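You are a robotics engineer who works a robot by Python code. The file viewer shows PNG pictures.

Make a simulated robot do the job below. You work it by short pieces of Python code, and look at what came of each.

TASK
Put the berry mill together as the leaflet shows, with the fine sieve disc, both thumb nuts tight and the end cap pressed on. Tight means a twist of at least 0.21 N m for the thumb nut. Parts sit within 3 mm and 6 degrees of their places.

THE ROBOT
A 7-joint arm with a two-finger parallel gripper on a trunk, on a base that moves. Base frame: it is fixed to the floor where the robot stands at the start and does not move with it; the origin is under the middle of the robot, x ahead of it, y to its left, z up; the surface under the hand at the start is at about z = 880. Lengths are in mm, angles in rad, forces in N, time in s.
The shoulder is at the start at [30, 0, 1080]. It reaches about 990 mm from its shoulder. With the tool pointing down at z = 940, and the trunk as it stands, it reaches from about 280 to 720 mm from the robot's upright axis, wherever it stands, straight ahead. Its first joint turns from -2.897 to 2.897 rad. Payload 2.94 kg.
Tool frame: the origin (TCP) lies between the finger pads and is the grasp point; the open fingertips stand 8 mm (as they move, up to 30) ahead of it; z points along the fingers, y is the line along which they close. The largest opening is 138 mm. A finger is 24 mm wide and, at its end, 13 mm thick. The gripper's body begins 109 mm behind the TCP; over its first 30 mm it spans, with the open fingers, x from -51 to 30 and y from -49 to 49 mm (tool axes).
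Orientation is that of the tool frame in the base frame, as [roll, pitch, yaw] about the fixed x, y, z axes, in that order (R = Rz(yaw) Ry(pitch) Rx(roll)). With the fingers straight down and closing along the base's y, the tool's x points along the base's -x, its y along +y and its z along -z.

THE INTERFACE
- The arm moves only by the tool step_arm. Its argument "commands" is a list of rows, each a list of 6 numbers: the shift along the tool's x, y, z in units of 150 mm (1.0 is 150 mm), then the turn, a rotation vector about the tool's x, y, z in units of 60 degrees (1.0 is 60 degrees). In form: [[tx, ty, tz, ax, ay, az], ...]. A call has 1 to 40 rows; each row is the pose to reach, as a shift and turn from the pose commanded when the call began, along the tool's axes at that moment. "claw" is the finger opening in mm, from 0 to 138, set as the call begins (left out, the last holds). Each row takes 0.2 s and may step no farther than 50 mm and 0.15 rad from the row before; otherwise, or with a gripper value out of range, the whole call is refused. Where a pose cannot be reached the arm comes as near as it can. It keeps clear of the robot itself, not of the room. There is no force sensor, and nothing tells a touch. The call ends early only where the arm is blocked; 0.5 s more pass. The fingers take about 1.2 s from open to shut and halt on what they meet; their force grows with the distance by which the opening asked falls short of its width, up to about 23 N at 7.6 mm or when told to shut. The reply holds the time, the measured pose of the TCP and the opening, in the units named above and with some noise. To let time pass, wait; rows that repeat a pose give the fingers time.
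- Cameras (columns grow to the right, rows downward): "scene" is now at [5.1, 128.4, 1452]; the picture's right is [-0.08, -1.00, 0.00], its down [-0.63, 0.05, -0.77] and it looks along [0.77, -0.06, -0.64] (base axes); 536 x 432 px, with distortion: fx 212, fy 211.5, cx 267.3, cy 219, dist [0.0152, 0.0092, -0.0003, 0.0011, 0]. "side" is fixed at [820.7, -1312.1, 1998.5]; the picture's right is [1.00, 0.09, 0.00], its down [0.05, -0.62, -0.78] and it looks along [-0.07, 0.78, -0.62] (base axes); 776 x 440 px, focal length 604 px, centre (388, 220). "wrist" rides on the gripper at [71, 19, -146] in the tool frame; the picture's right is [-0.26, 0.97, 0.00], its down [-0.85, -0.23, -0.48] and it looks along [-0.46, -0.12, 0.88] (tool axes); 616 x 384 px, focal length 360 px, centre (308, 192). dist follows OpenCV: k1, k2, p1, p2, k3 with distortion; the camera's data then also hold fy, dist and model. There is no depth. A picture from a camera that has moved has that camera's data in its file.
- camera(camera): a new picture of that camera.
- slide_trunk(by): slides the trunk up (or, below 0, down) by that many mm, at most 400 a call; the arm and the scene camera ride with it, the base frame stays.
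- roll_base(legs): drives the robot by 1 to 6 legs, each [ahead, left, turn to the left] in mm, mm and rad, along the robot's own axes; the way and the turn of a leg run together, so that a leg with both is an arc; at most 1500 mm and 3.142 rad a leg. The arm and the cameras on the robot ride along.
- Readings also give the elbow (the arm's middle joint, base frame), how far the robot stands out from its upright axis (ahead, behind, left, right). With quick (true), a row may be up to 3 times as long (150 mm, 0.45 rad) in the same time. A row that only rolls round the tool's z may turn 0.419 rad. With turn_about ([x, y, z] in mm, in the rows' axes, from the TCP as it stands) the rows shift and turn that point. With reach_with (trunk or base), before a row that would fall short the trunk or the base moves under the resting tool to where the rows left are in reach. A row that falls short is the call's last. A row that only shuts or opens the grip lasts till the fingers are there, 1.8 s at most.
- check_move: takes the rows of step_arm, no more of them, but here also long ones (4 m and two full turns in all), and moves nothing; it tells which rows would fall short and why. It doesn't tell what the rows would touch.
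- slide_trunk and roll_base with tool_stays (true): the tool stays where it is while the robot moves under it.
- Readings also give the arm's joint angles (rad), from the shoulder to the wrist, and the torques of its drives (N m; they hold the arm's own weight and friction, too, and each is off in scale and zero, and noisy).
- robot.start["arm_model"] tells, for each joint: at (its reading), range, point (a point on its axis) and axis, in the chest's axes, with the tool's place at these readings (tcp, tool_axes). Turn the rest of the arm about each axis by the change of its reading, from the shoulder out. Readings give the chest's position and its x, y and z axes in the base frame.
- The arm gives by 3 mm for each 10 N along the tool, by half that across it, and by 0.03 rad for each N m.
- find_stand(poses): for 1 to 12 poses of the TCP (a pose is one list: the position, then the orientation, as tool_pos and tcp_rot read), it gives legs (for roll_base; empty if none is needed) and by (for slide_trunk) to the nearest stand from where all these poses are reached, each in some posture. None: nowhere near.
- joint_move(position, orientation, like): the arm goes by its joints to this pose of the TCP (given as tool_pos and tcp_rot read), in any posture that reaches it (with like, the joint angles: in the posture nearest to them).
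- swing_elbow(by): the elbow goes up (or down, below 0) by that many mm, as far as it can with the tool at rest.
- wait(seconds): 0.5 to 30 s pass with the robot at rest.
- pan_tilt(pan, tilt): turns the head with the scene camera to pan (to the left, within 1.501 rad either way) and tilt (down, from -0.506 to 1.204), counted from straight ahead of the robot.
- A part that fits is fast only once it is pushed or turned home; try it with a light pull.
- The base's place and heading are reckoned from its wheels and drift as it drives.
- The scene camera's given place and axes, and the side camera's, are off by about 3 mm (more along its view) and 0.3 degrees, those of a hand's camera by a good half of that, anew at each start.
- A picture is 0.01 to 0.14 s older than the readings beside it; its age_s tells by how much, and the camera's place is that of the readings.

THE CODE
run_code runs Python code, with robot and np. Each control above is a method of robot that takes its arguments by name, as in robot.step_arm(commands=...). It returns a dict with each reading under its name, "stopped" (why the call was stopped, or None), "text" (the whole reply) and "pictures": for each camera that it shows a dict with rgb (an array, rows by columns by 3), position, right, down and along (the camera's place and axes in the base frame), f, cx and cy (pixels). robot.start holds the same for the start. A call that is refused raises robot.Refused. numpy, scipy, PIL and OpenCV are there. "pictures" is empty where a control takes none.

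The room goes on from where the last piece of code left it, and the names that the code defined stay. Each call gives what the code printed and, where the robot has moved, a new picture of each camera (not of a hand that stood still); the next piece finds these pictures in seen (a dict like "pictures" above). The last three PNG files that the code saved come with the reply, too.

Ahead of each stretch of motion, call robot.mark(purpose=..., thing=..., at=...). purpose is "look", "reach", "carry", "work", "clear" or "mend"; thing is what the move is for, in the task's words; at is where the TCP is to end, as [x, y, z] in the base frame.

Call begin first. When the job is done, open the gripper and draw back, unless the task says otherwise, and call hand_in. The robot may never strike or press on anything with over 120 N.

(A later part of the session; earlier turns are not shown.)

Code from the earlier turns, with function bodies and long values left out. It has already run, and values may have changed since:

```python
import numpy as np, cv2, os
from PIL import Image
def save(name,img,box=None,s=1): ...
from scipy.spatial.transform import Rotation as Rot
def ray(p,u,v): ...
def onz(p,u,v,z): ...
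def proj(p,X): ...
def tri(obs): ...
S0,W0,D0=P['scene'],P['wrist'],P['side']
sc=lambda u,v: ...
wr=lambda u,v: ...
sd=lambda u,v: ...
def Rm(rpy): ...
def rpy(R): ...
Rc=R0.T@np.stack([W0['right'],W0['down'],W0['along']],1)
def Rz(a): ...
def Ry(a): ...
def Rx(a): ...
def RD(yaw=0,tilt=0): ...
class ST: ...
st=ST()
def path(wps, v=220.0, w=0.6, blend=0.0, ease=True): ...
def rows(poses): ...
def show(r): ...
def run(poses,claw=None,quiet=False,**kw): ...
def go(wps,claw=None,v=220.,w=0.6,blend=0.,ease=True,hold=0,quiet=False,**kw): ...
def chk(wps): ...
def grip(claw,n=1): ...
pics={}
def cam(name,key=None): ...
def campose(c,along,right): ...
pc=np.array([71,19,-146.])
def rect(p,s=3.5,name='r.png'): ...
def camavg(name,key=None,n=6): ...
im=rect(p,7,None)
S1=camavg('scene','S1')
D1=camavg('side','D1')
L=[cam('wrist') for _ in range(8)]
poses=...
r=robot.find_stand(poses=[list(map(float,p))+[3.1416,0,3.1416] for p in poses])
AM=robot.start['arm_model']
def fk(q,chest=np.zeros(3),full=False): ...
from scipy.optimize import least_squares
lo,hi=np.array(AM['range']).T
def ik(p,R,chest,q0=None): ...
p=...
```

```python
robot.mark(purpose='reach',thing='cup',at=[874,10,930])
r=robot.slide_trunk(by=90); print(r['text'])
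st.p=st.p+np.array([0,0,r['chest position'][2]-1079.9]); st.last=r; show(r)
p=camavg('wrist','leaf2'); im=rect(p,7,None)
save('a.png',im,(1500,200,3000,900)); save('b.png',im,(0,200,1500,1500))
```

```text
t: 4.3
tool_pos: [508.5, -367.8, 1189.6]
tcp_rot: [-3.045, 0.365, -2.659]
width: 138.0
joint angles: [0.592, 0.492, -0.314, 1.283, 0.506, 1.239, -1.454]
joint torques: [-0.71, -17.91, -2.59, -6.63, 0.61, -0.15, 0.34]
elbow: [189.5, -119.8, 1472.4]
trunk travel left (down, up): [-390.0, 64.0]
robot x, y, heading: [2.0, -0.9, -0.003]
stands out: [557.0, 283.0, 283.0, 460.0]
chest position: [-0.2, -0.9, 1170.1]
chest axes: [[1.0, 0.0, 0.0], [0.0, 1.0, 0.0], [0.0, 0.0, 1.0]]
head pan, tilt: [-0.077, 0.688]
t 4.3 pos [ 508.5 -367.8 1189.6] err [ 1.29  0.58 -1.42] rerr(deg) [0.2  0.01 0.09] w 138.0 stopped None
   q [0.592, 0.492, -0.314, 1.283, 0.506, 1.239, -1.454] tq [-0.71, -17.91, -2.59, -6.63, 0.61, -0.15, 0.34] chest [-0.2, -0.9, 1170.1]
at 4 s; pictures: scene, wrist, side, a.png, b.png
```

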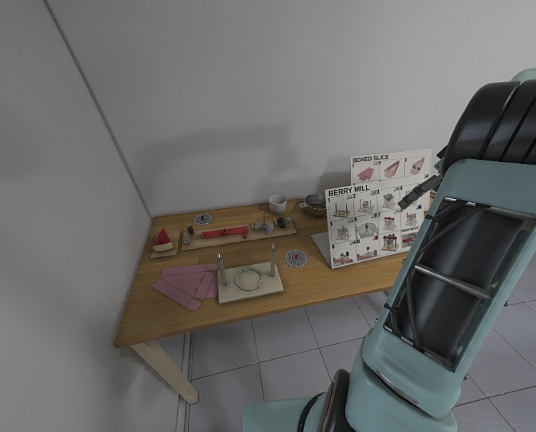

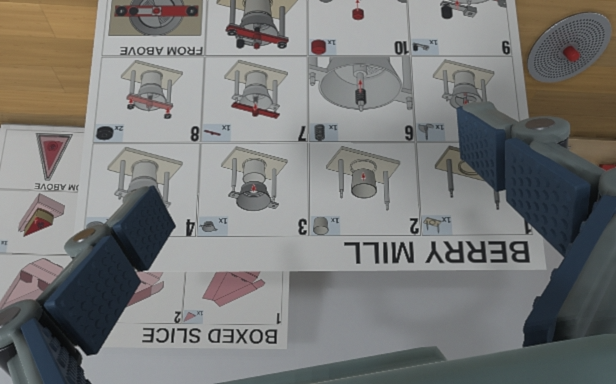

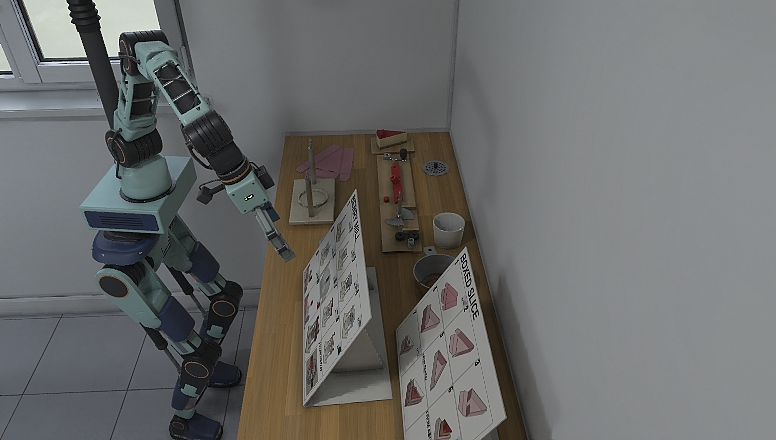

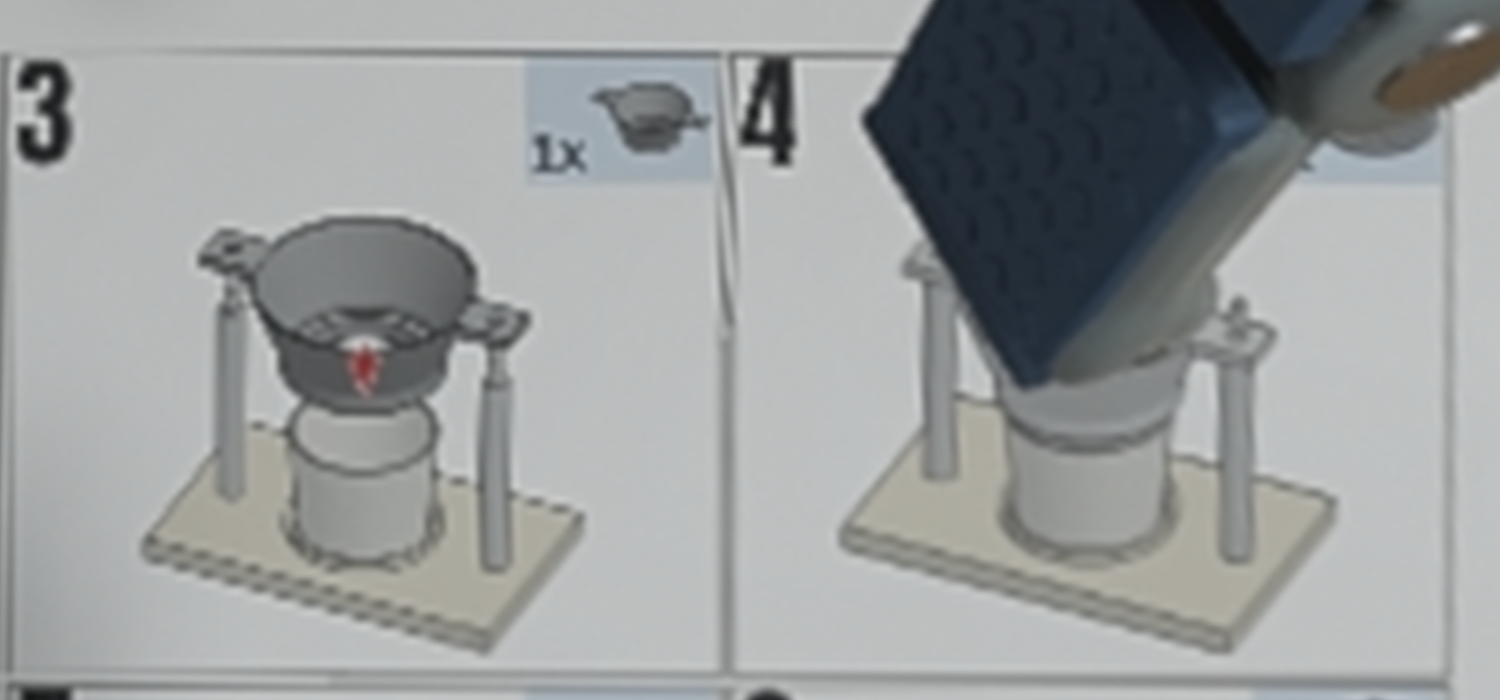

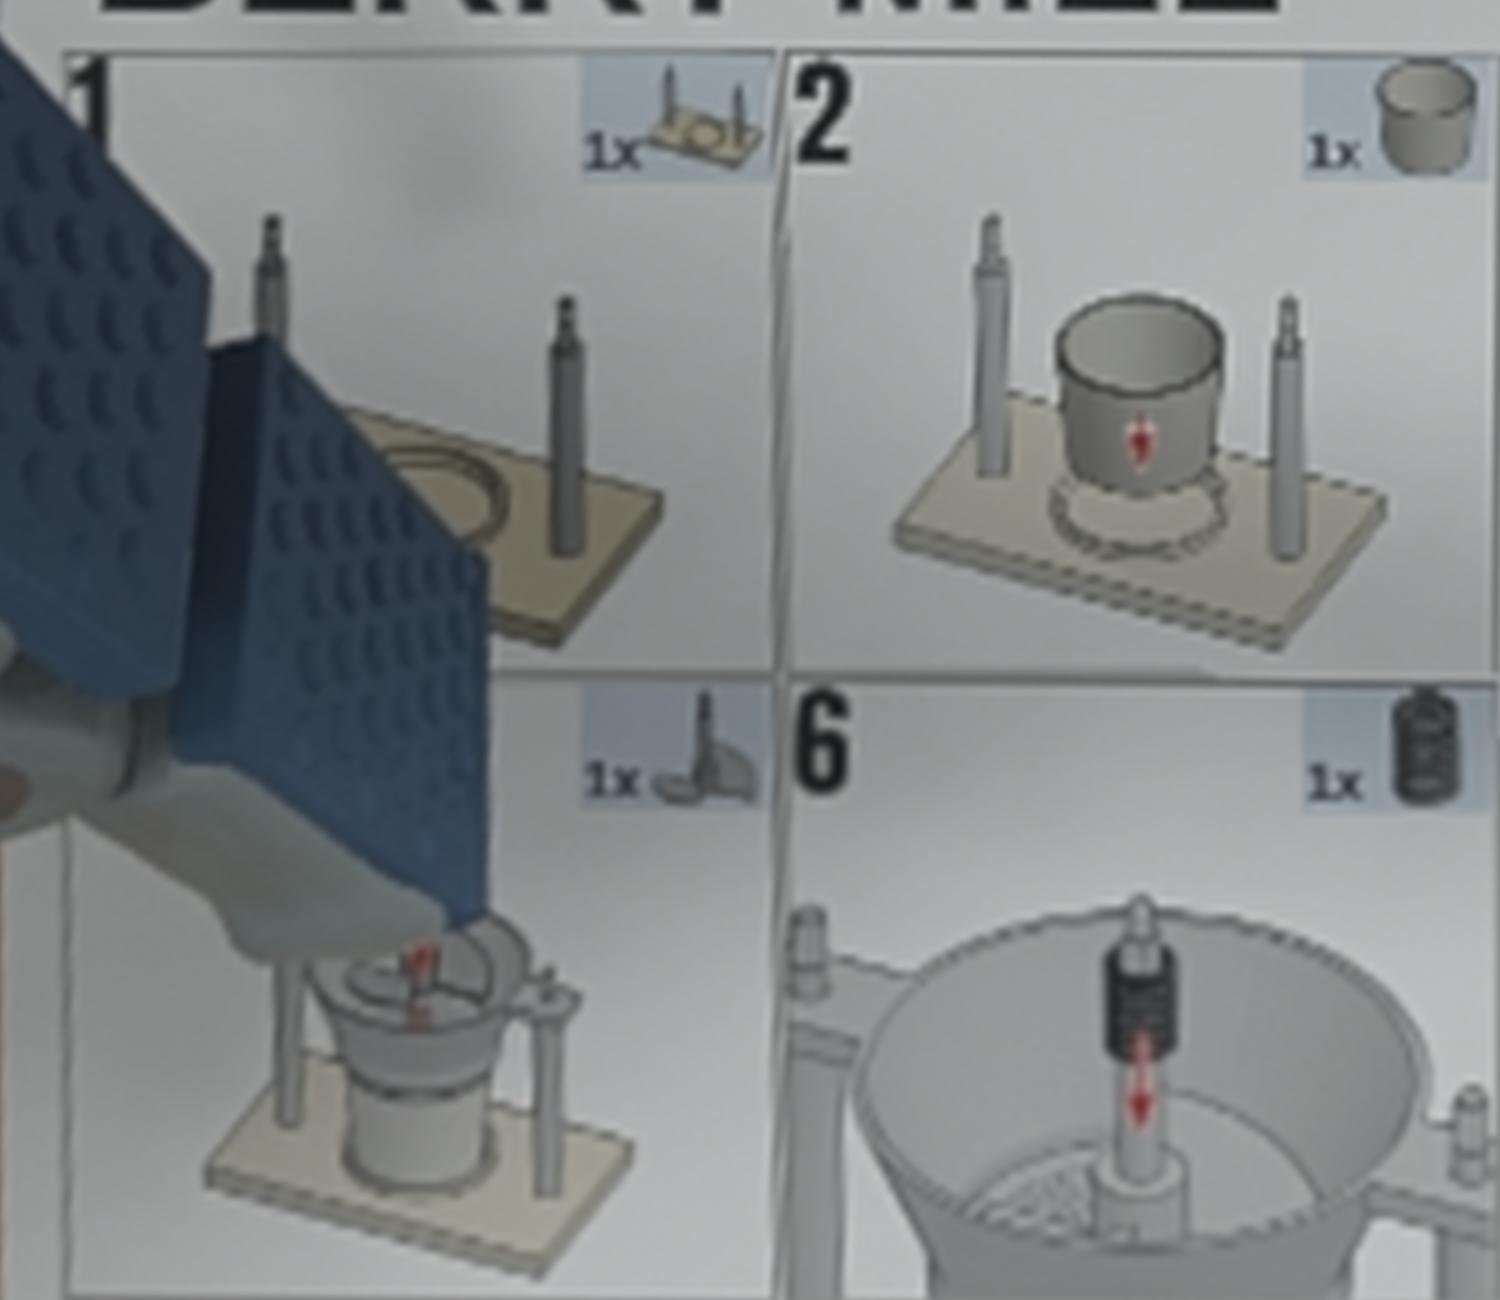

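```python
r=go([([290,180,1170],RD(8))],v=240)
r=robot.roll_base(legs=[[175,-30,0]]); print(r['text'])
st.last=r; st.p=np.array(r['tool_pos']); 
h=r['robot x, y, heading'][2]-(-0.003); st.R=Rot.from_euler('z',h).as_matrix()@st.R
show(r)
p=camavg('wrist','A0'); save('a.png',p['rgb'],None,2.5)
```

```text
t 8.3 pos [ 292.6  180.1 1168.6] err [ 2.6  0.1 -1.4] rerr(deg) [-0.02 -0.12  0.11] w 138.0 stopped None
   q [-0.649, -0.157, -0.044, 2.084, -0.009, 1.213, 0.468] tq [-0.08, -6.68, -1.3, -6.16, 0.16, 0.0, 0.29] chest [0.0, -0.9, 1170.1]
t: 10.0
tool_pos: [466.5, 149.7, 1169.0]
tcp_rot: [3.138, 0.002, -3.003]
width: 138.0
joint angles: [-0.649, -0.157, -0.045, 2.086, -0.005, 1.211, 0.464]
joint torques: [-0.61, -7.14, -1.14, -5.97, 0.12, -0.07, 0.28]
elbow: [184.5, -46.7, 1529.8]
trunk travel left (down, up): [-390.0, 63.0]
robot x, y, heading: [177.0, -28.5, -0.007]
stands out: [345.0, 283.0, 283.0, 283.0]
chest position: [173.2, -29.3, 1170.7]
chest axes: [[1.0, -0.0029, -0.0002], [0.0029, 1.0, 0.0001], [0.0002, -0.0001, 1.0]]
head pan, tilt: [-0.077, 0.688]
t 10.0 pos [ 466.5  149.7 1169. ] err [0. 0. 0.] rerr(deg) [ 0.22 -0.09  0.17] w 138.0 stopped None
   q [-0.649, -0.157, -0.045, 2.086, -0.005, 1.211, 0.464] tq [-0.61, -7.14, -1.14, -5.97, 0.12, -0.07, 0.28] chest [173.2, -29.3, 1170.7]
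at 10 s; pictures: scene, wrist, side, a.png
```

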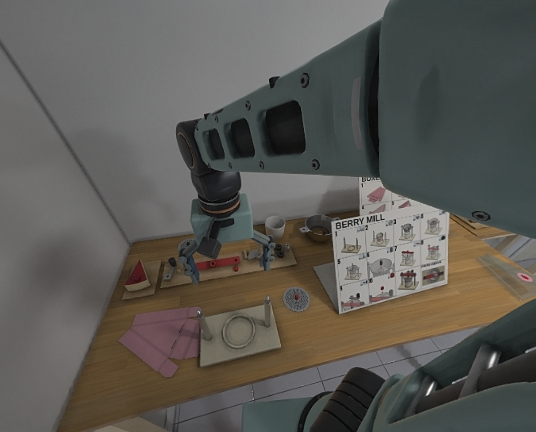

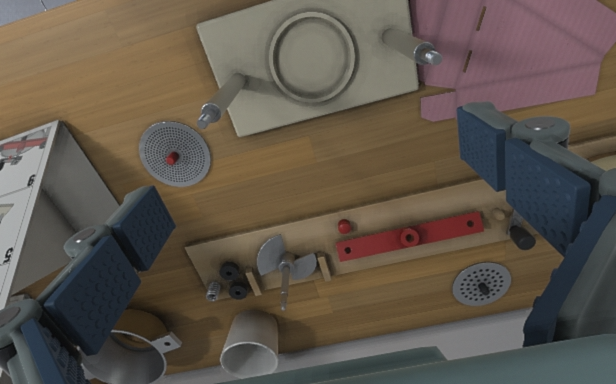

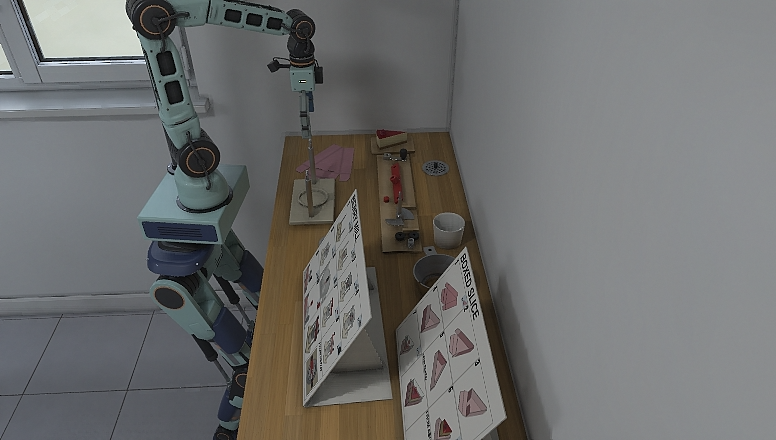

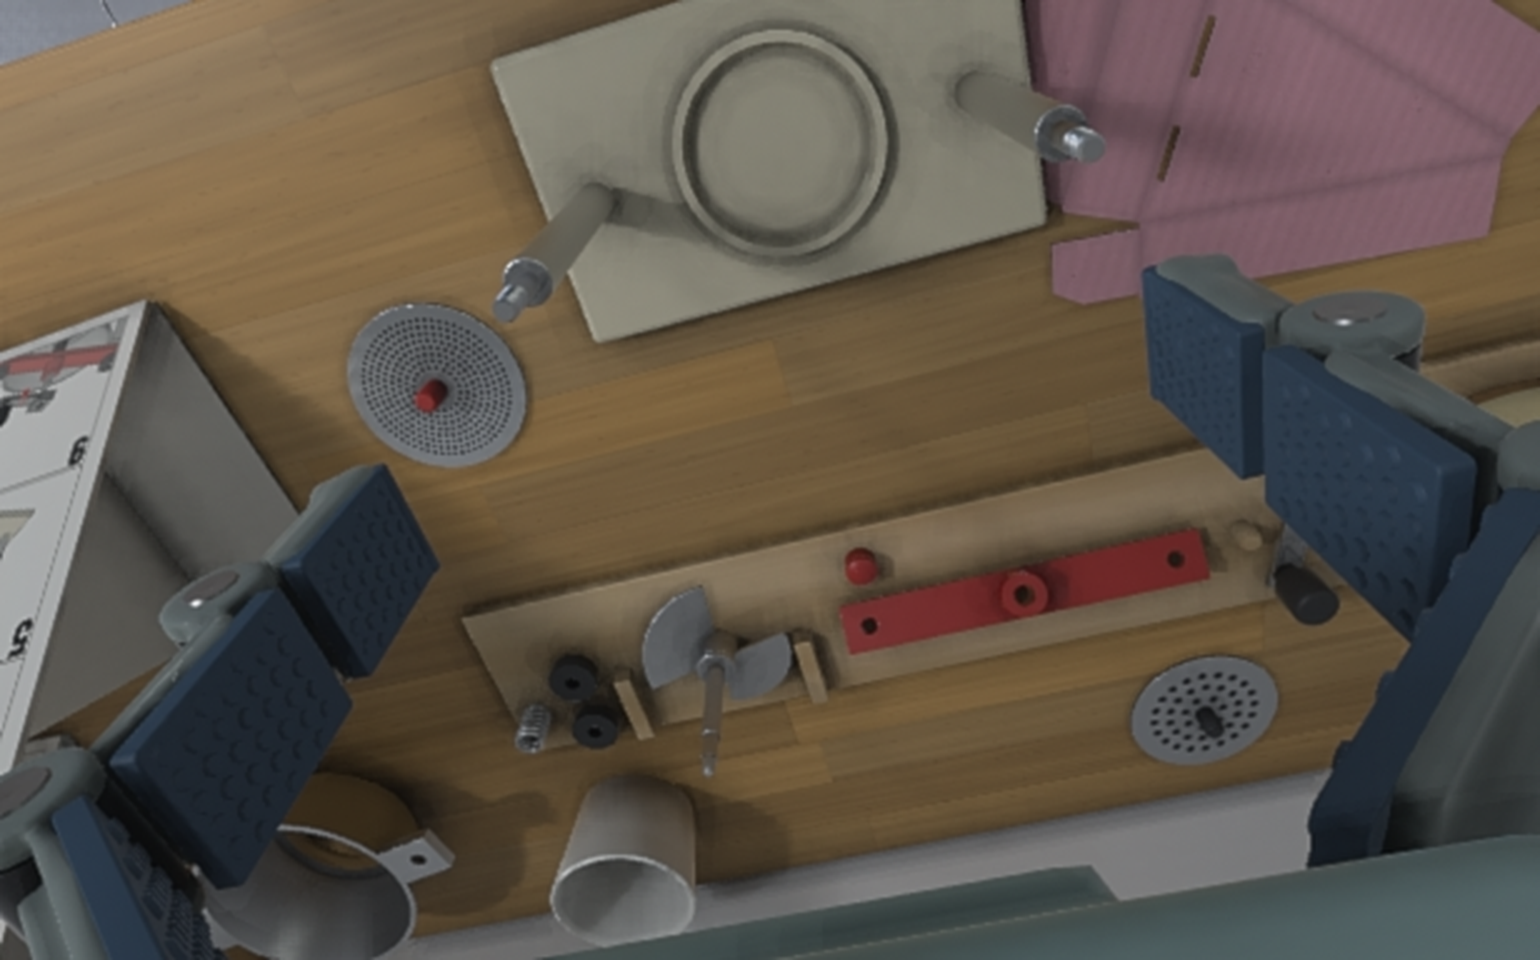

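```python
st.R=RD(8)
def tcp_from_cam(p):
    Rw=np.stack([p['right'],p['down'],p['along']],1); R=Rw@Rc.T; U,_,V=np.linalg.svd(R);R=U@V
    return p['position']-R@pc,R
for k in ['leaf1','leaf2','A0']:
    a,B=tcp_from_cam(pics[k]); print(k,a,np.degrees(rpy(B)))
robot.mark(purpose='reach',thing='cup',at=[874,10,930])
r=go([([690,70,1105],RD(8))],claw=138)
p=camavg('wrist','A1'); save('a.png',p['rgb'],None,2.5)
a,B=tcp_from_cam(p); print(a,np.degrees(rpy(B)),np.degrees(r['tcp_rot']))
```

```text
leaf1 [ 510.1  -367.96 1100.31] [-174.69   20.88 -152.48]
leaf2 [ 510.78 -367.12 1188.1 ] [-174.7    20.77 -152.62]
A0 [ 466.93  149.5  1168.05] [ 179.9    -0.18 -172.21]
t 12.2 pos [ 690.8   68.5 1104.2] err [ 0.8 -1.5 -0.8] rerr(deg) [ 0.22 -0.08 -0.06] w 138.0 stopped None
   q [-0.457, 0.396, -0.333, 1.627, 0.143, 1.143, -0.052] tq [-1.11, -15.47, -2.63, -5.68, -0.01, -0.09, 0.32] chest [173.6, -29.4, 1171.0]
[ 690.49   69.2  1102.9 ] [ 179.82   -0.11 -172.14] [ 179.79    0.11 -172.06]
at 12 s; pictures: scene, wrist, side, a.png
```

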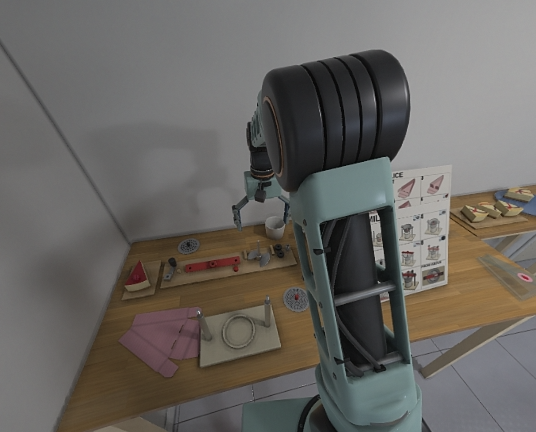

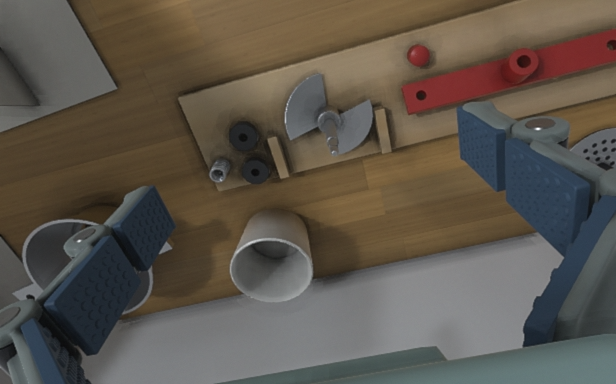

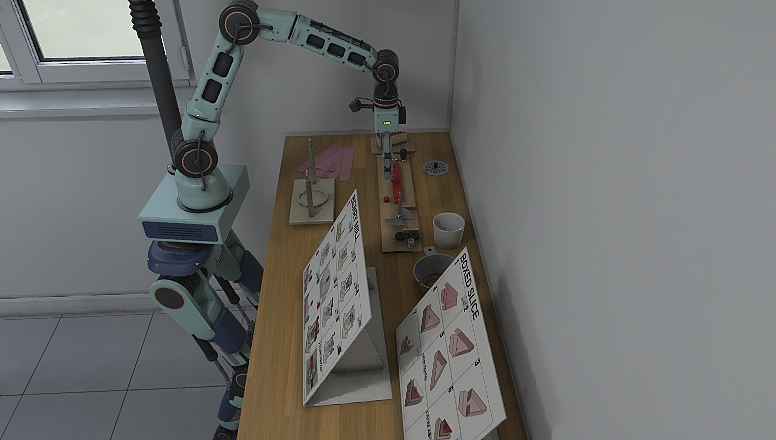

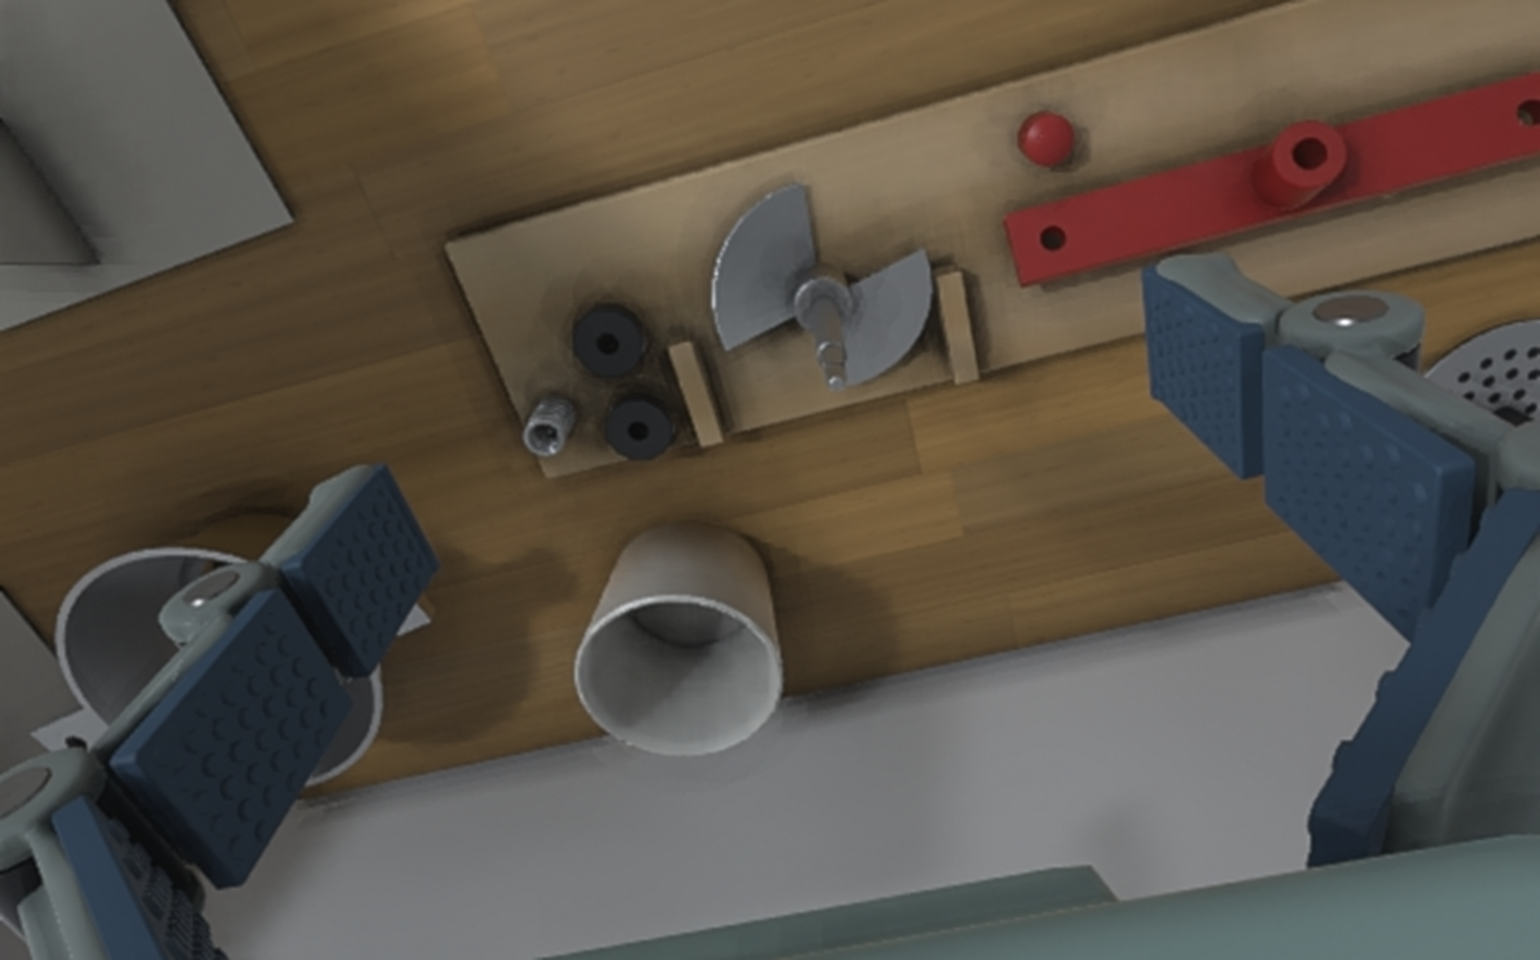

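```python
for i in range(3):
    r=robot.wait(seconds=0.5); p=cam('wrist'); a,B=tcp_from_cam(p)
    f,Bf=fk(r['joint angles'],np.zeros(3)); Ch=np.array(r['chest axes']).T
    print(r['tool_pos'],r['tcp_rot'],'cam',p['position'],p['along']*100,p['right']*100,'fk',Ch@f+r['chest position'],r['chest position'],r['joint angles'])
A0,A1=pics['A0'],pics['A1']
def q(p,u,v,s=2.5,box=(0,0)): return (p,box[0]+(u+.5)/s-.5,box[1]+(v+.5)/s-.5)
pts={'nutA':[(574,683),(608,343)],'nutB':[(595,732),(639,431)],'spring':[(530,738),(544,435)],'shaft':[(709,772),(836,384)],'cap':[(861,567),(1045,139)],'holeR':[(869,626),(1053,238)],'boss':[(1024,595),(1309,154)],
'boardc':[(462,618),(446,244)],'brc1':[(840,607),(1004,218)],'brc2':[(851,652),(1022,285)],'cup':[(623,900),(678,675)]}
for k,(a,b) in pts.items(): print(k,*tri([q(A0,*a),q(A1,*b)]))
print('wall',onz(*q(A1,790,698),880),onz(*q(A1,1340,585),880))
```

```text
[690.9, 68.6, 1104.2] [3.138, 0.003, -3.003] cam [ 617.8   78.  1248.9] [ 47.27  -5.76 -87.93] [12.53 99.21  0.25] fk [ 690.92   68.64 1104.41] [173.7, -29.3, 1170.9] [-0.457, 0.394, -0.333, 1.628, 0.141, 1.141, -0.052]
[690.8, 68.6, 1104.2] [3.138, 0.003, -3.003] cam [ 617.7   78.  1248.9] [ 47.27  -5.76 -87.93] [12.54 99.21  0.25] fk [ 690.92   68.64 1104.41] [173.7, -29.3, 1170.9] [-0.457, 0.394, -0.333, 1.628, 0.141, 1.141, -0.052]
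[690.9, 68.6, 1104.1] [3.138, 0.003, -3.003] cam [ 617.8   78.  1248.9] [ 47.26  -5.76 -87.93] [12.54 99.21  0.25] fk [ 690.92   68.64 1104.41] [173.7, -29.3, 1170.9] [-0.457, 0.394, -0.333, 1.628, 0.141, 1.141, -0.052]
nutA [731.55  -0.62 906.27] [0.4, 0.4]
nutB [771.4    3.48 905.68] [0.1, 0.1]
spring [765.64 -34.33 911.6 ] [0.2, 0.2]
shaft [725.3   85.63 991.27] [0.4, 0.4]
cap [677.13 173.19 898.31] [0.1, 0.1]
holeR [711.55 174.32 907.08] [0.0, 0.0]
boss [689.28 256.82 922.93] [0.0, 0.0]
boardc [688.05 -59.44 891.09] [0.0, 0.0]
brc1 [704.8  159.01 895.39] [0.4, 0.4]
brc2 [728.02 162.65 907.92] [0.0, 0.0]
cup [865.31   7.87 951.92] [0.1, 0.1]
wall [948.42  47.56 880.  ] [910.35 327.8  880.  ]
at 14 s; pictures: scene, wrist, side
```

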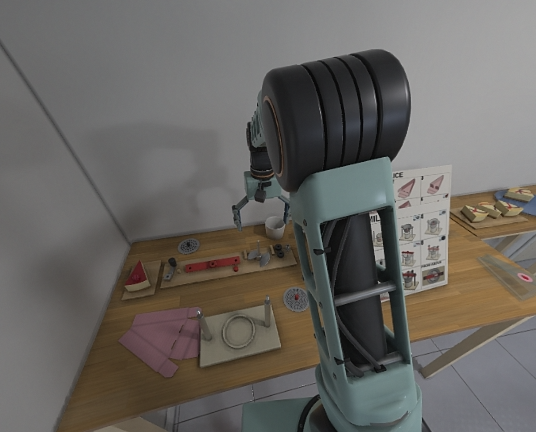

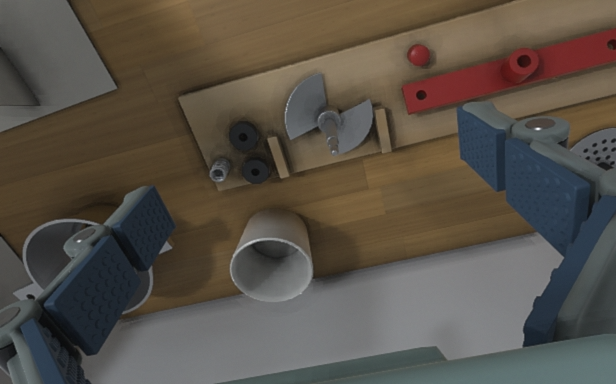

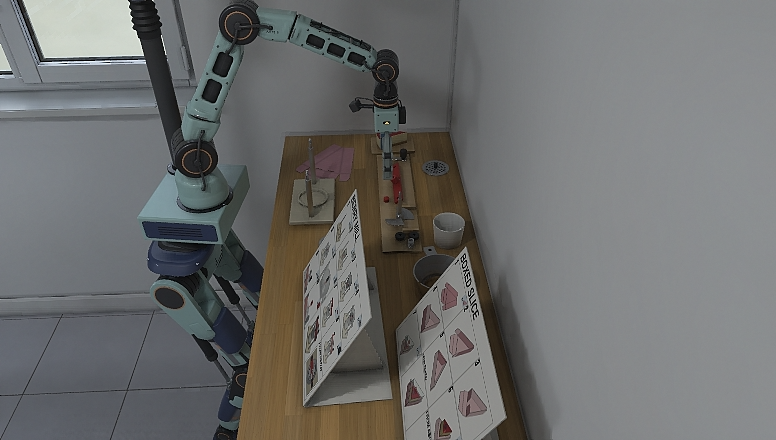

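```python
R=Rm(r['tcp_rot']); print(R.T@(p['position']-r['tool_pos']), '\n', R.T@np.stack([p['right'],p['down'],p['along']],1)*100,'\n',Rc*100)
print(A1['position'],A0['position'])
from scipy.ndimage import map_coordinates, gaussian_filter
def circ(c,rad,n=72,R=None):
    t=np.linspace(0,2*np.pi,n,endpoint=False); X=np.stack([rad*np.cos(t),rad*np.sin(t),0*t],1)
    if R is not None: X=X@R.T
    return X+np.array(c,float)
def overlay(p,curves,name,box=None,s=3,pts=None,gain=1.):
    img=p['rgb']; box=box or (0,0,img.shape[1],img.shape[0]); x0,y0,x1,y1=box
    im=np.array(Image.fromarray(img[y0:y1,x0:x1]).resize((int((x1-x0)*s),int((y1-y0)*s)),Image.BICUBIC))
    if gain!=1: im=(255*(im/255.)**(1/gain)).astype(np.uint8)
    cols=[(0,255,0),(255,255,0),(0,255,255),(255,0,255),(255,128,0)]
    for i,c in enumerate(curves):
        uv=(proj(p,c)-[x0,y0]+.5)*s-.5
        for a in uv:
            if abs(a).max()<1e4: cv2.circle(im,(int(round(a[0])),int(round(a[1]))),1,cols[i%5],-1)
    if name: Image.fromarray(im).save(name)
    return im
def fitcirc(obs,c0,r0,fixz=None,fixr=None):
    # obs: list of (p,[(u,v),...])
    def f(x):
        z=x[2] if fixz is None else fixz; rr=x[3] if fixr is None else fixr; res=[]
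        for p,uv in obs:
            for u,v in uv: res.append(np.linalg.norm(onz(p,u,v,z)[:2]-x[:2])-rr)
        return np.r_[res,1e-4*(x[2]-c0[2]),1e-4*(x[3]-r0)]
    s=least_squares(f,np.r_[c0,r0],loss='soft_l1',f_scale=0.4); x=s.x.copy()
    if fixz is not None: x[2]=fixz
    if fixr is not None: x[3]=fixr
    return x,np.std(s.fun[:-2])
def U(L,s=2.5,box=(0,0)): return [(box[0]+(u+.5)/s-.5,box[1]+(v+.5)/s-.5) for u,v in L]
x,e=fitcirc([(A1,U([(576,670),(660,595),(782,683),(690,755),(605,617),(752,622),(610,733),(755,733)])),(A0,U([(551,897),(625,855),(696,905),(575,868),(675,872),(570,932)]))],[865,8,952],42); print(x,e)
cupc=x
overlay(A1,[circ(x[:3],x[3]),circ([x[0],x[1],881],37)],'a.png',(200,190,340,320),7)
overlay(A0,[],'b.png',(180,0,460,150),5.5)
```

```text
[  70.67   19.93 -144.94] 
 [[-26.13 -85.   -45.75]
 [ 96.53 -22.91 -12.55]
 [  0.18 -47.44  88.02]] 
 [[-25.97 -84.83 -46.13]
 [ 96.58 -22.83 -12.39]
 [ -0.03 -47.77  87.86]]
[ 617.9   77.9 1249.1] [ 394.5  158.5 1314.3]
[865.57   8.61 954.7   43.64] 0.569279293163524
at 14 s; pictures: a.png, b.png
```

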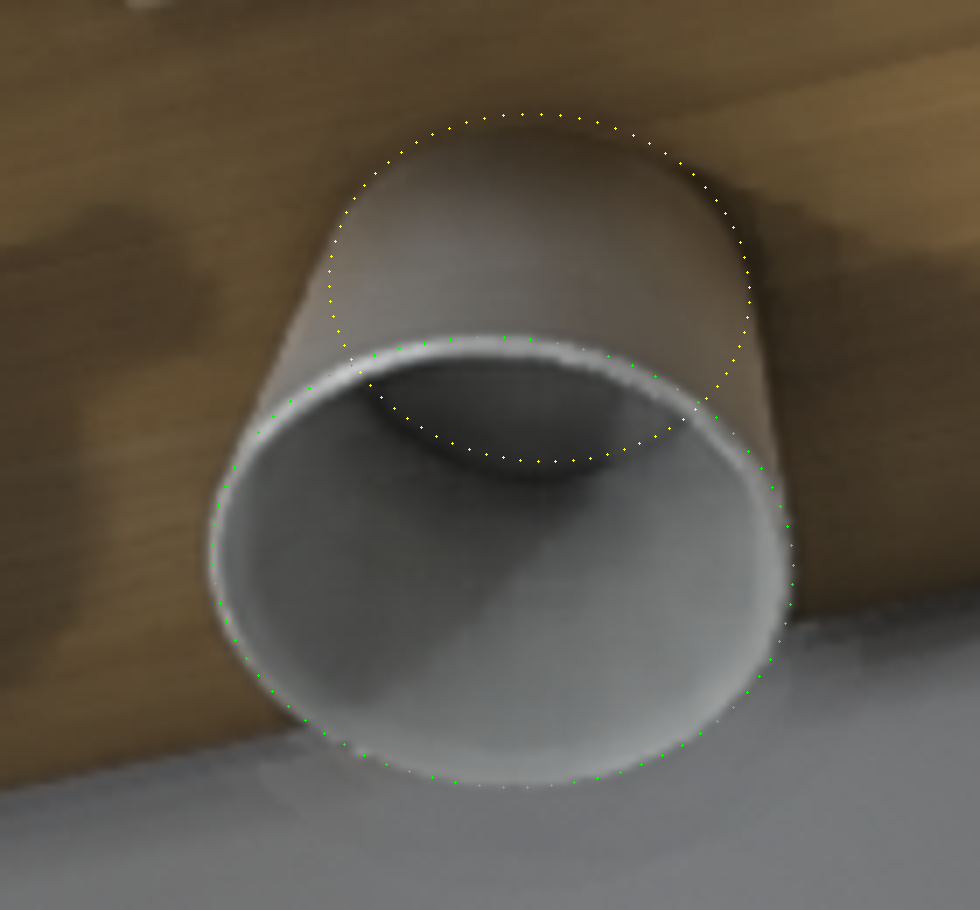

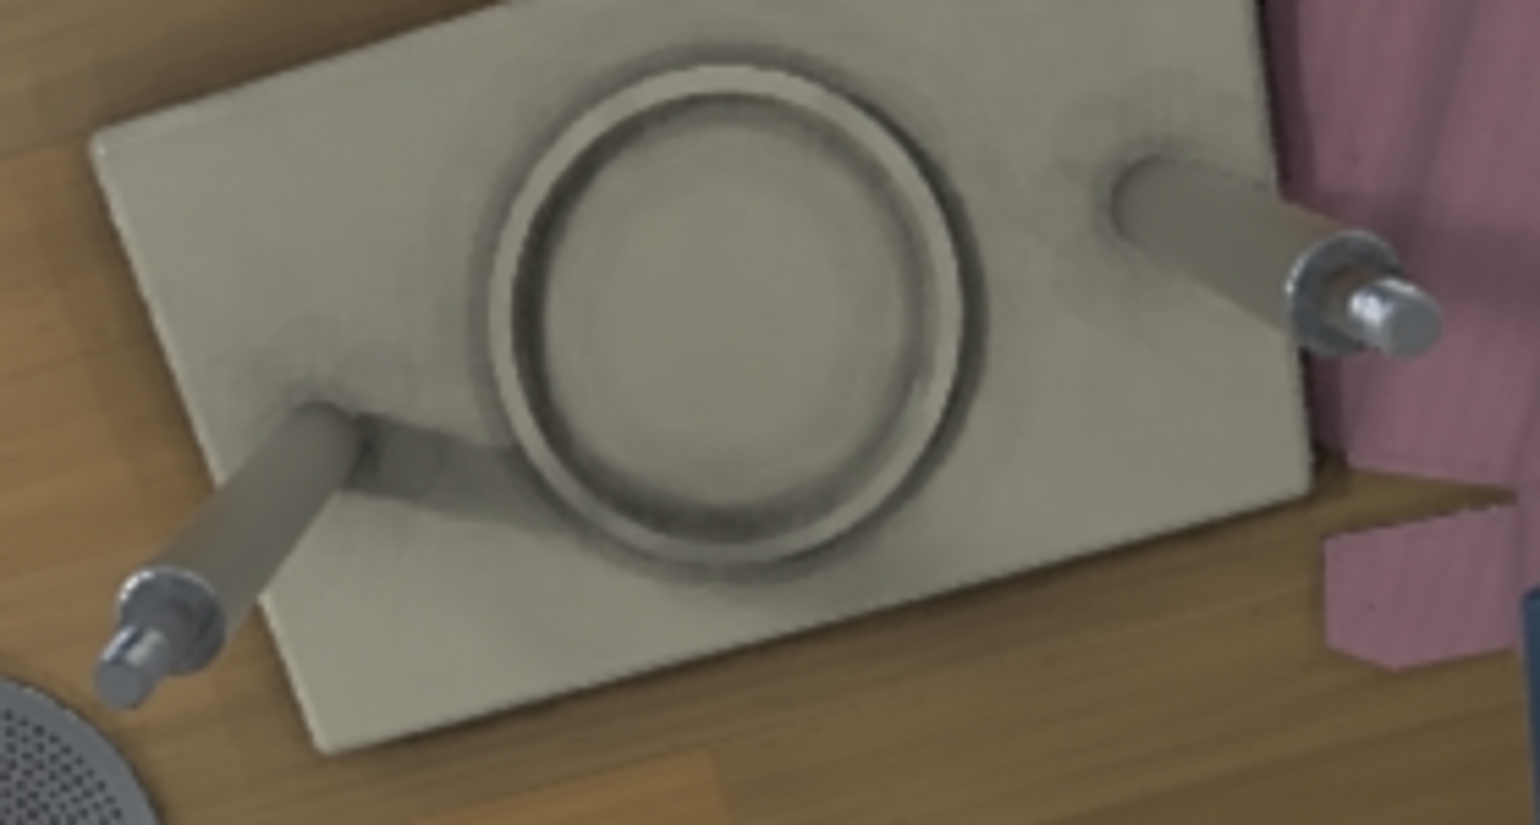

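```python
pc=np.array([70.67,19.93,-144.94]); Rc=R.T@np.stack([p['right'],p['down'],p['along']],1); U_,_,V_=np.linalg.svd(Rc); Rc=U_@V_
def toolcam(img=None): return dict(position=pc.copy(),right=Rc[:,0],down=Rc[:,1],along=Rc[:,2],f=360.1,cx=308.,cy=192.,rgb=img)
def onplane(p,u,v,ax,val):
    o,d=ray(p,u,v); return o+d*(val-o[ax])/d[ax]
T=toolcam()
for u,v in U([(1143,270),(1150,395),(1245,325),(1243,477)]): print(onplane(T,u,v,1,69))
for u,v in U([(386,465),(440,565),(293,562),(367,677)]): print(onplane(T,u,v,1,-69))
r=go([([865.5,8.6,1010],RD(8))],claw=112)
p=camavg('wrist','A2'); save('a.png',p['rgb'],None,2.5)
a,B=tcp_from_cam(p); print(a,np.degrees(rpy(B)),np.degrees(r['tcp_rot']))
```

```text
[15.72 69.    3.79]
[-8.13 69.    5.06]
[ 18.65  69.   -33.1 ]
[ -5.28  69.   -31.44]
[ 15.55 -69.     2.92]
[ -7.53 -69.     3.16]
[ 17.24 -69.   -31.95]
[ -6.17 -69.   -31.49]
t 15.6 pos [ 864.7    7.  1008.4] err [-0.8 -1.6 -1.6] rerr(deg) [ 0.2   0.03 -0.06] w 112.0 stopped None
   q [-0.173, 0.986, -0.276, 0.878, 0.241, 1.306, -0.188] tq [-0.89, -23.29, -3.0, -5.78, 0.06, -0.06, 0.3] chest [173.6, -29.3, 1171.0]
[ 866.28    6.75 1009.27] [ 179.65    0.03 -172.11] [ 179.79    0.   -172.06]
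at 16 s; pictures: scene, wrist, side, a.png
```

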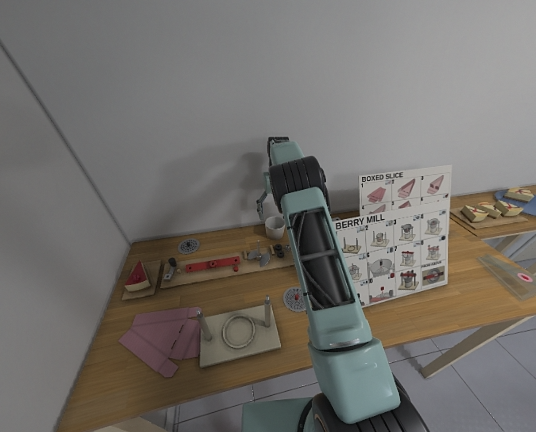

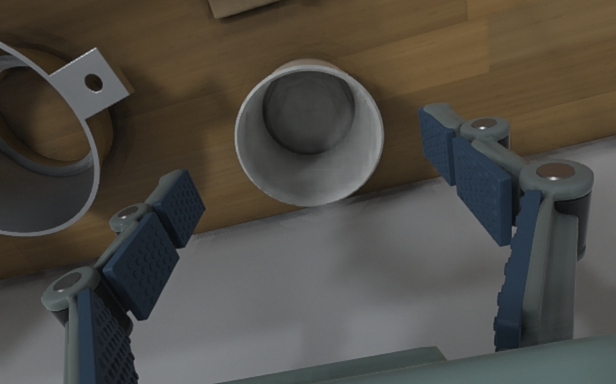

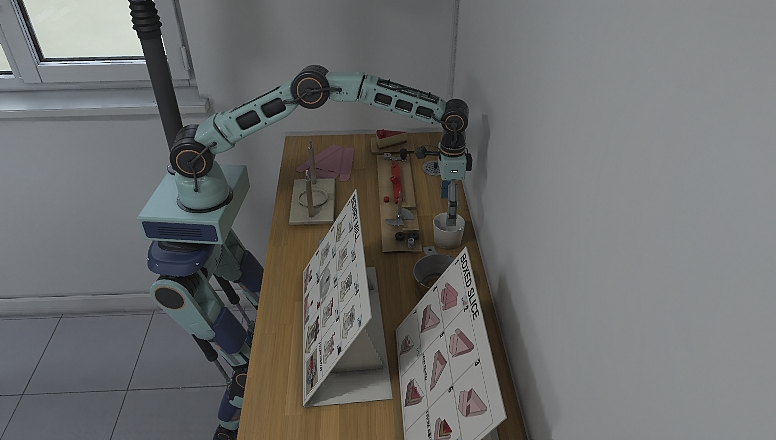

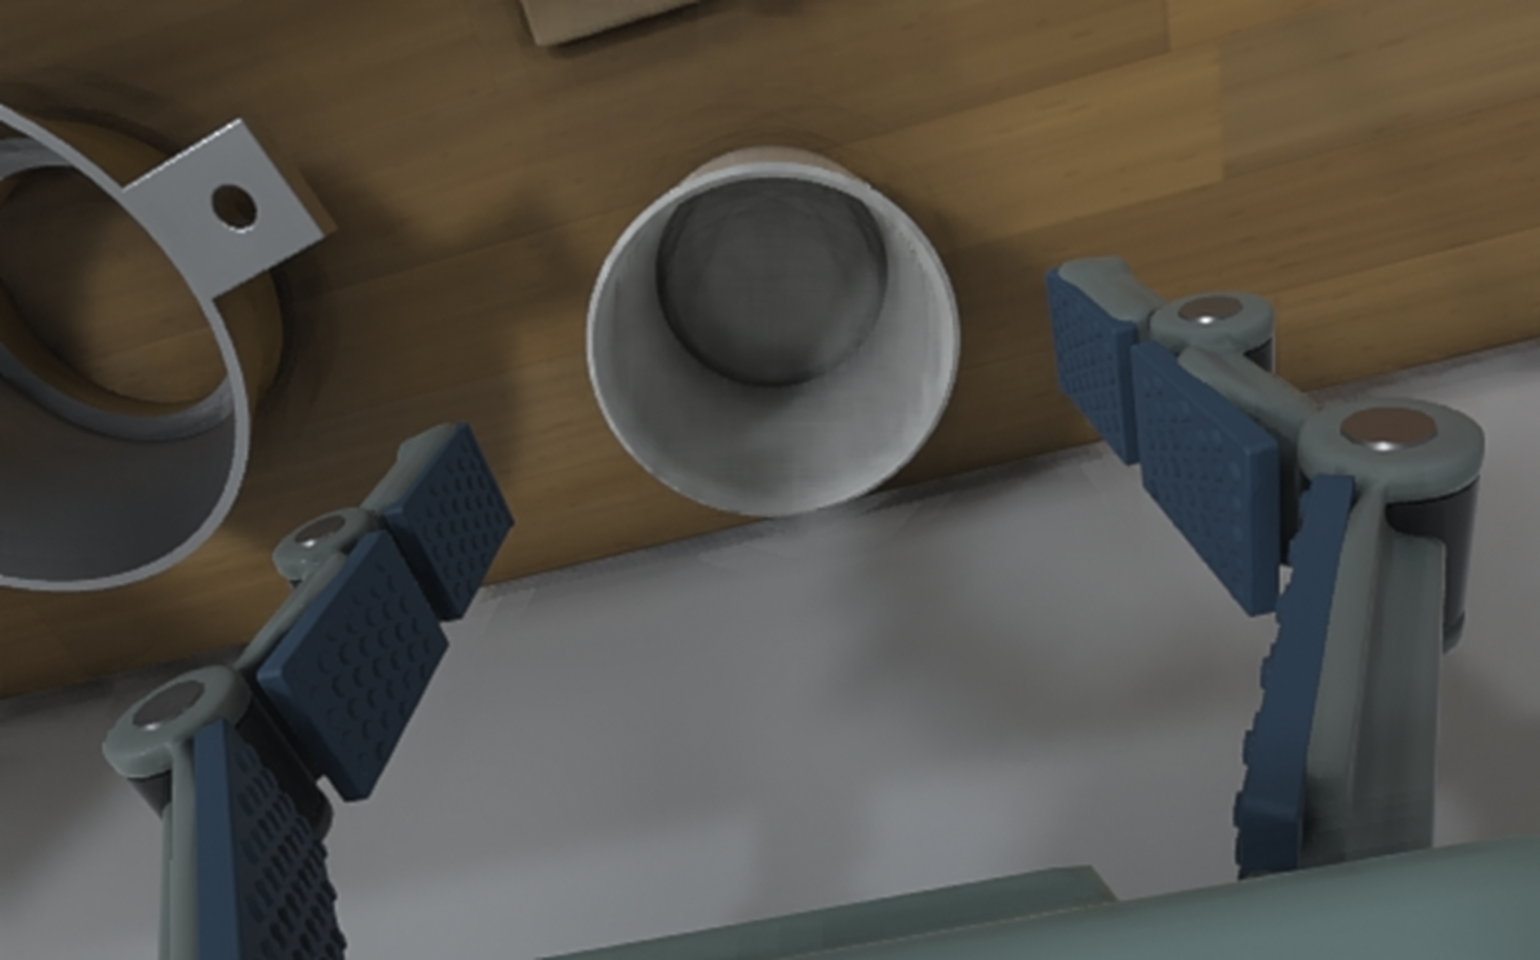

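```python
A2=pics['A2']
def gray(p): return p['rgb'].astype(float).mean(2)
def edgepts(p,X,N,search=2.5,sign=0,chan=None,thr=3):
    # X: 3D curve points, N: 3D outward offsets; sub-pixel edge search along the projected normal
    g=gaussian_filter(gray(p) if chan is None else chan,0.6); uv=proj(p,X); out=[]
    n=proj(p,X+N)-uv
    tg=np.roll(uv,-1,0)-np.roll(uv,1,0); nn=np.stack([tg[:,1],-tg[:,0]],1); nn/=np.linalg.norm(nn,axis=1)[:,None]; nn*=np.sign((nn*n).sum(1))[:,None]
    s=np.arange(-search,search+.01,0.1)
    for a,b in zip(uv,nn):
        if not(3<a[0]<g.shape[1]-4 and 3<a[1]<g.shape[0]-4): continue
        pr=lambda d: map_coordinates(g,[a[1]+(s+d)*b[1],a[0]+(s+d)*b[0]],order=3,prefilter=False)
        d=pr(.5)-pr(-.5); d=np.abs(d) if sign==0 else d*sign; i=d.argmax()
        if d[i]>thr and 0<i<len(s)-1: out.append(a+s[i]*b)
    return out
def refine(views,x,search=2.5,sign=0,fixz=None,fixr=None,chan=None,it=2,mask=None,thr=3):
    for _ in range(it):
        obs=[]
        for p in views:
            X=circ(x[:3],x[3],90); N=(X-x[:3])/x[3]
            e=edgepts(p,X,N,search,sign,None if chan is None else chan(p),thr)
            if mask: e=[a for a in e if mask(p,a)]
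            obs.append((p,e))
        x,e=fitcirc(obs,x[:3],x[3],fixz,fixr)
    return x,round(e,2),[len(o[1]) for o in obs]
print(refine([A0,A1,A2],cupc,sign=-1)); print(refine([A1,A2],cupc,sign=-1))
cupc=refine([A0,A1,A2],cupc,sign=-1)[0]
print('ear hole',*tri([q(A0,418,860),q(A2,235,207)]))
for a,b in [((428,829),(240,119)),((455,859),(325,236))]: print('ear c',*tri([q(A0,*a),q(A2,*b)]))
hop,e=fitcirc([(A2,U([(0,104),(120,187),(215,300),(251,430),(200,545),(80,591),(0,586)])),(A1,U([(56,640),(90,573),(165,547),(240,556),(383,700),(365,750),(320,783),(75,700)])),(A0,U([(280,826),(340,836),(405,880),(417,915),(390,955)]))],[835,-190,947],66); print(hop,e)
overlay(A2,[circ(cupc[:3],cupc[3]),circ(hop[:3],hop[3],150)],'a.png',(0,0,400,250),3.8)
T=toolcam()
for u,v in U([(1047,272),(1057,365),(1121,322),(1126,464)]): print(onplane(T,u,v,1,58))
for u,v in U([(467,425),(515,522),(398,510),(461,619)]): print(onplane(T,u,v,1,-58))
```

```text
(array([867.58,   7.25, 952.01,  44.22]), np.float64(0.82), [74, 89, 78])
(array([868.41,   7.34, 950.9 ,  44.35]), np.float64(0.45), [90, 88])
ear hole [ 819.6  -107.73  947.45] [0.4, 0.4]
ear c [ 802.61 -100.62  940.85] [1.6, 1.6]
ear c [829.49 -91.56 941.18] [1.2, 1.2]
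[ 846.37 -188.    947.92   67.37] 0.5771087918700543
[12.75 58.   23.56]
[-7.18 58.   25.06]
[ 17.03  58.   -18.52]
[ -9.19  58.   -14.5 ]
[ 14.18 -58.    17.19]
[ -9.55 -58.    18.08]
[ 15.51 -58.   -18.49]
[ -8.11 -58.   -17.34]
at 16 s; pictures: a.png
```

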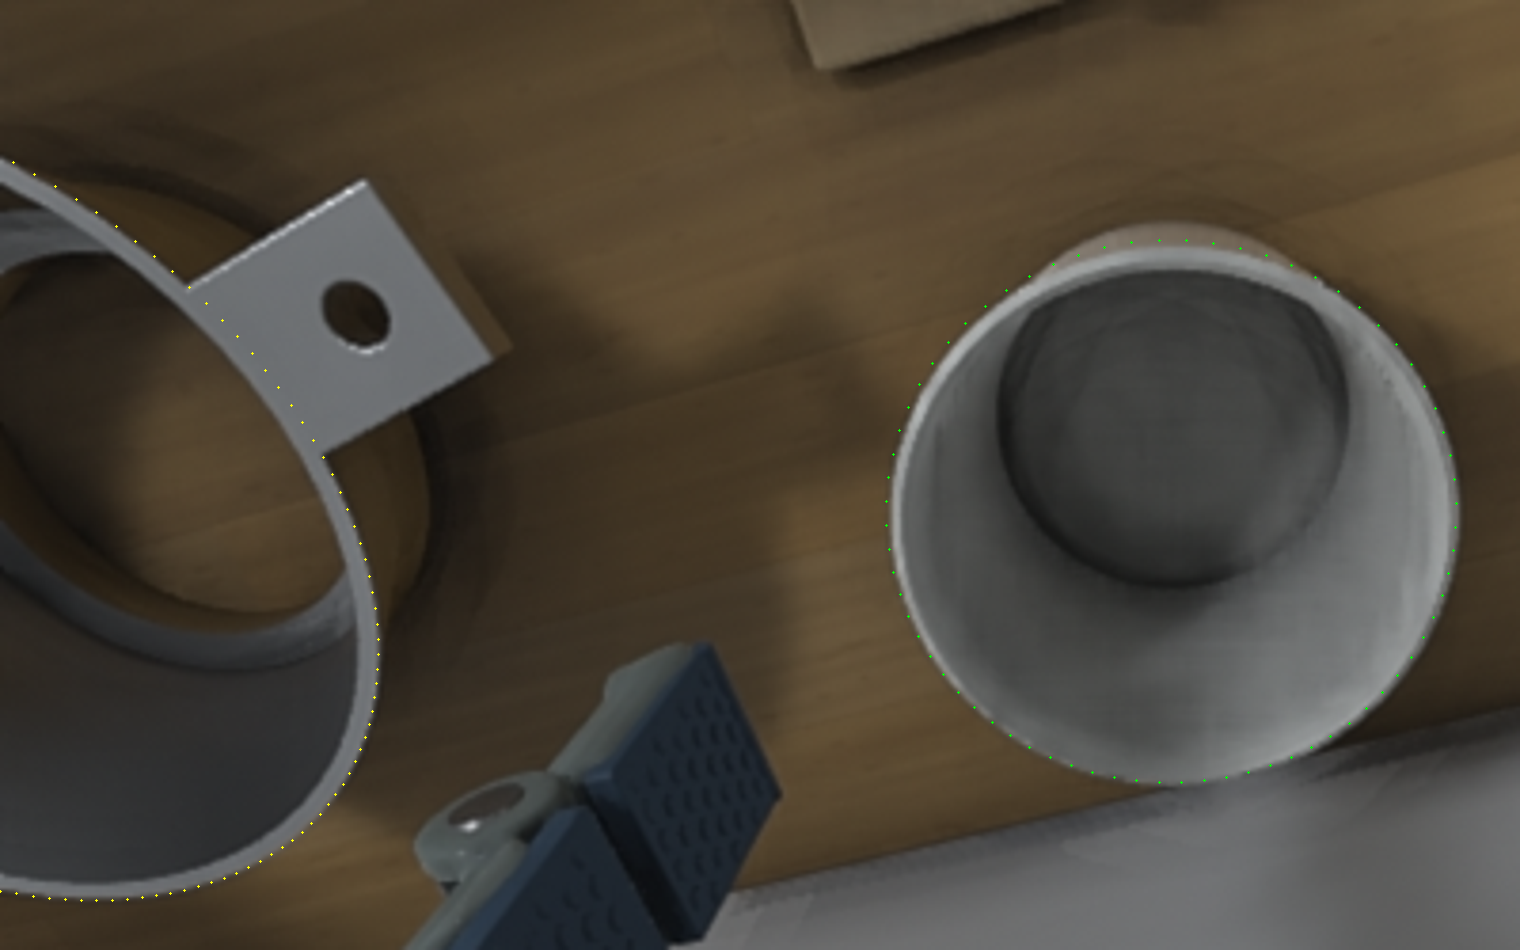

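```python
robot.mark(purpose='reach',thing='cup',at=[870,9,954])
r=go([([870,9.3,954],RD(8))],v=120)
p=camavg('wrist','A3')
r=grip(70)
p=camavg('wrist','A4'); save('a.png',p['rgb'],None,2.5)
a,B=tcp_from_cam(p); print(a,np.degrees(rpy(B)),np.degrees(r['tcp_rot']))
```

```text
t 16.8 pos [870.5   8.1 953.1] err [ 0.5 -1.2 -0.9] rerr(deg) [ 0.22 -0.08 -0.06] w 112.0 stopped None
   q [-0.169, 1.059, -0.26, 0.897, 0.246, 1.21, -0.188] tq [-0.76, -23.72, -3.0, -5.56, 0.1, -0.1, 0.26] chest [173.6, -29.4, 1171.0]
t 17.7 pos [870.5   8.  953.5] err [ 0.5 -1.3 -0.5] rerr(deg) [ 0.22 -0.08 -0.06] w 86.7 stopped None
   q [-0.169, 1.058, -0.26, 0.899, 0.246, 1.21, -0.19] tq [-0.58, -22.77, -2.77, -5.78, 0.07, -0.06, 0.28] chest [173.6, -29.3, 1171.0]
[871.47   7.65 954.67] [ 179.69    0.1  -172.13] [ 179.79    0.11 -172.06]
at 18 s; pictures: scene, wrist, side, a.png
```

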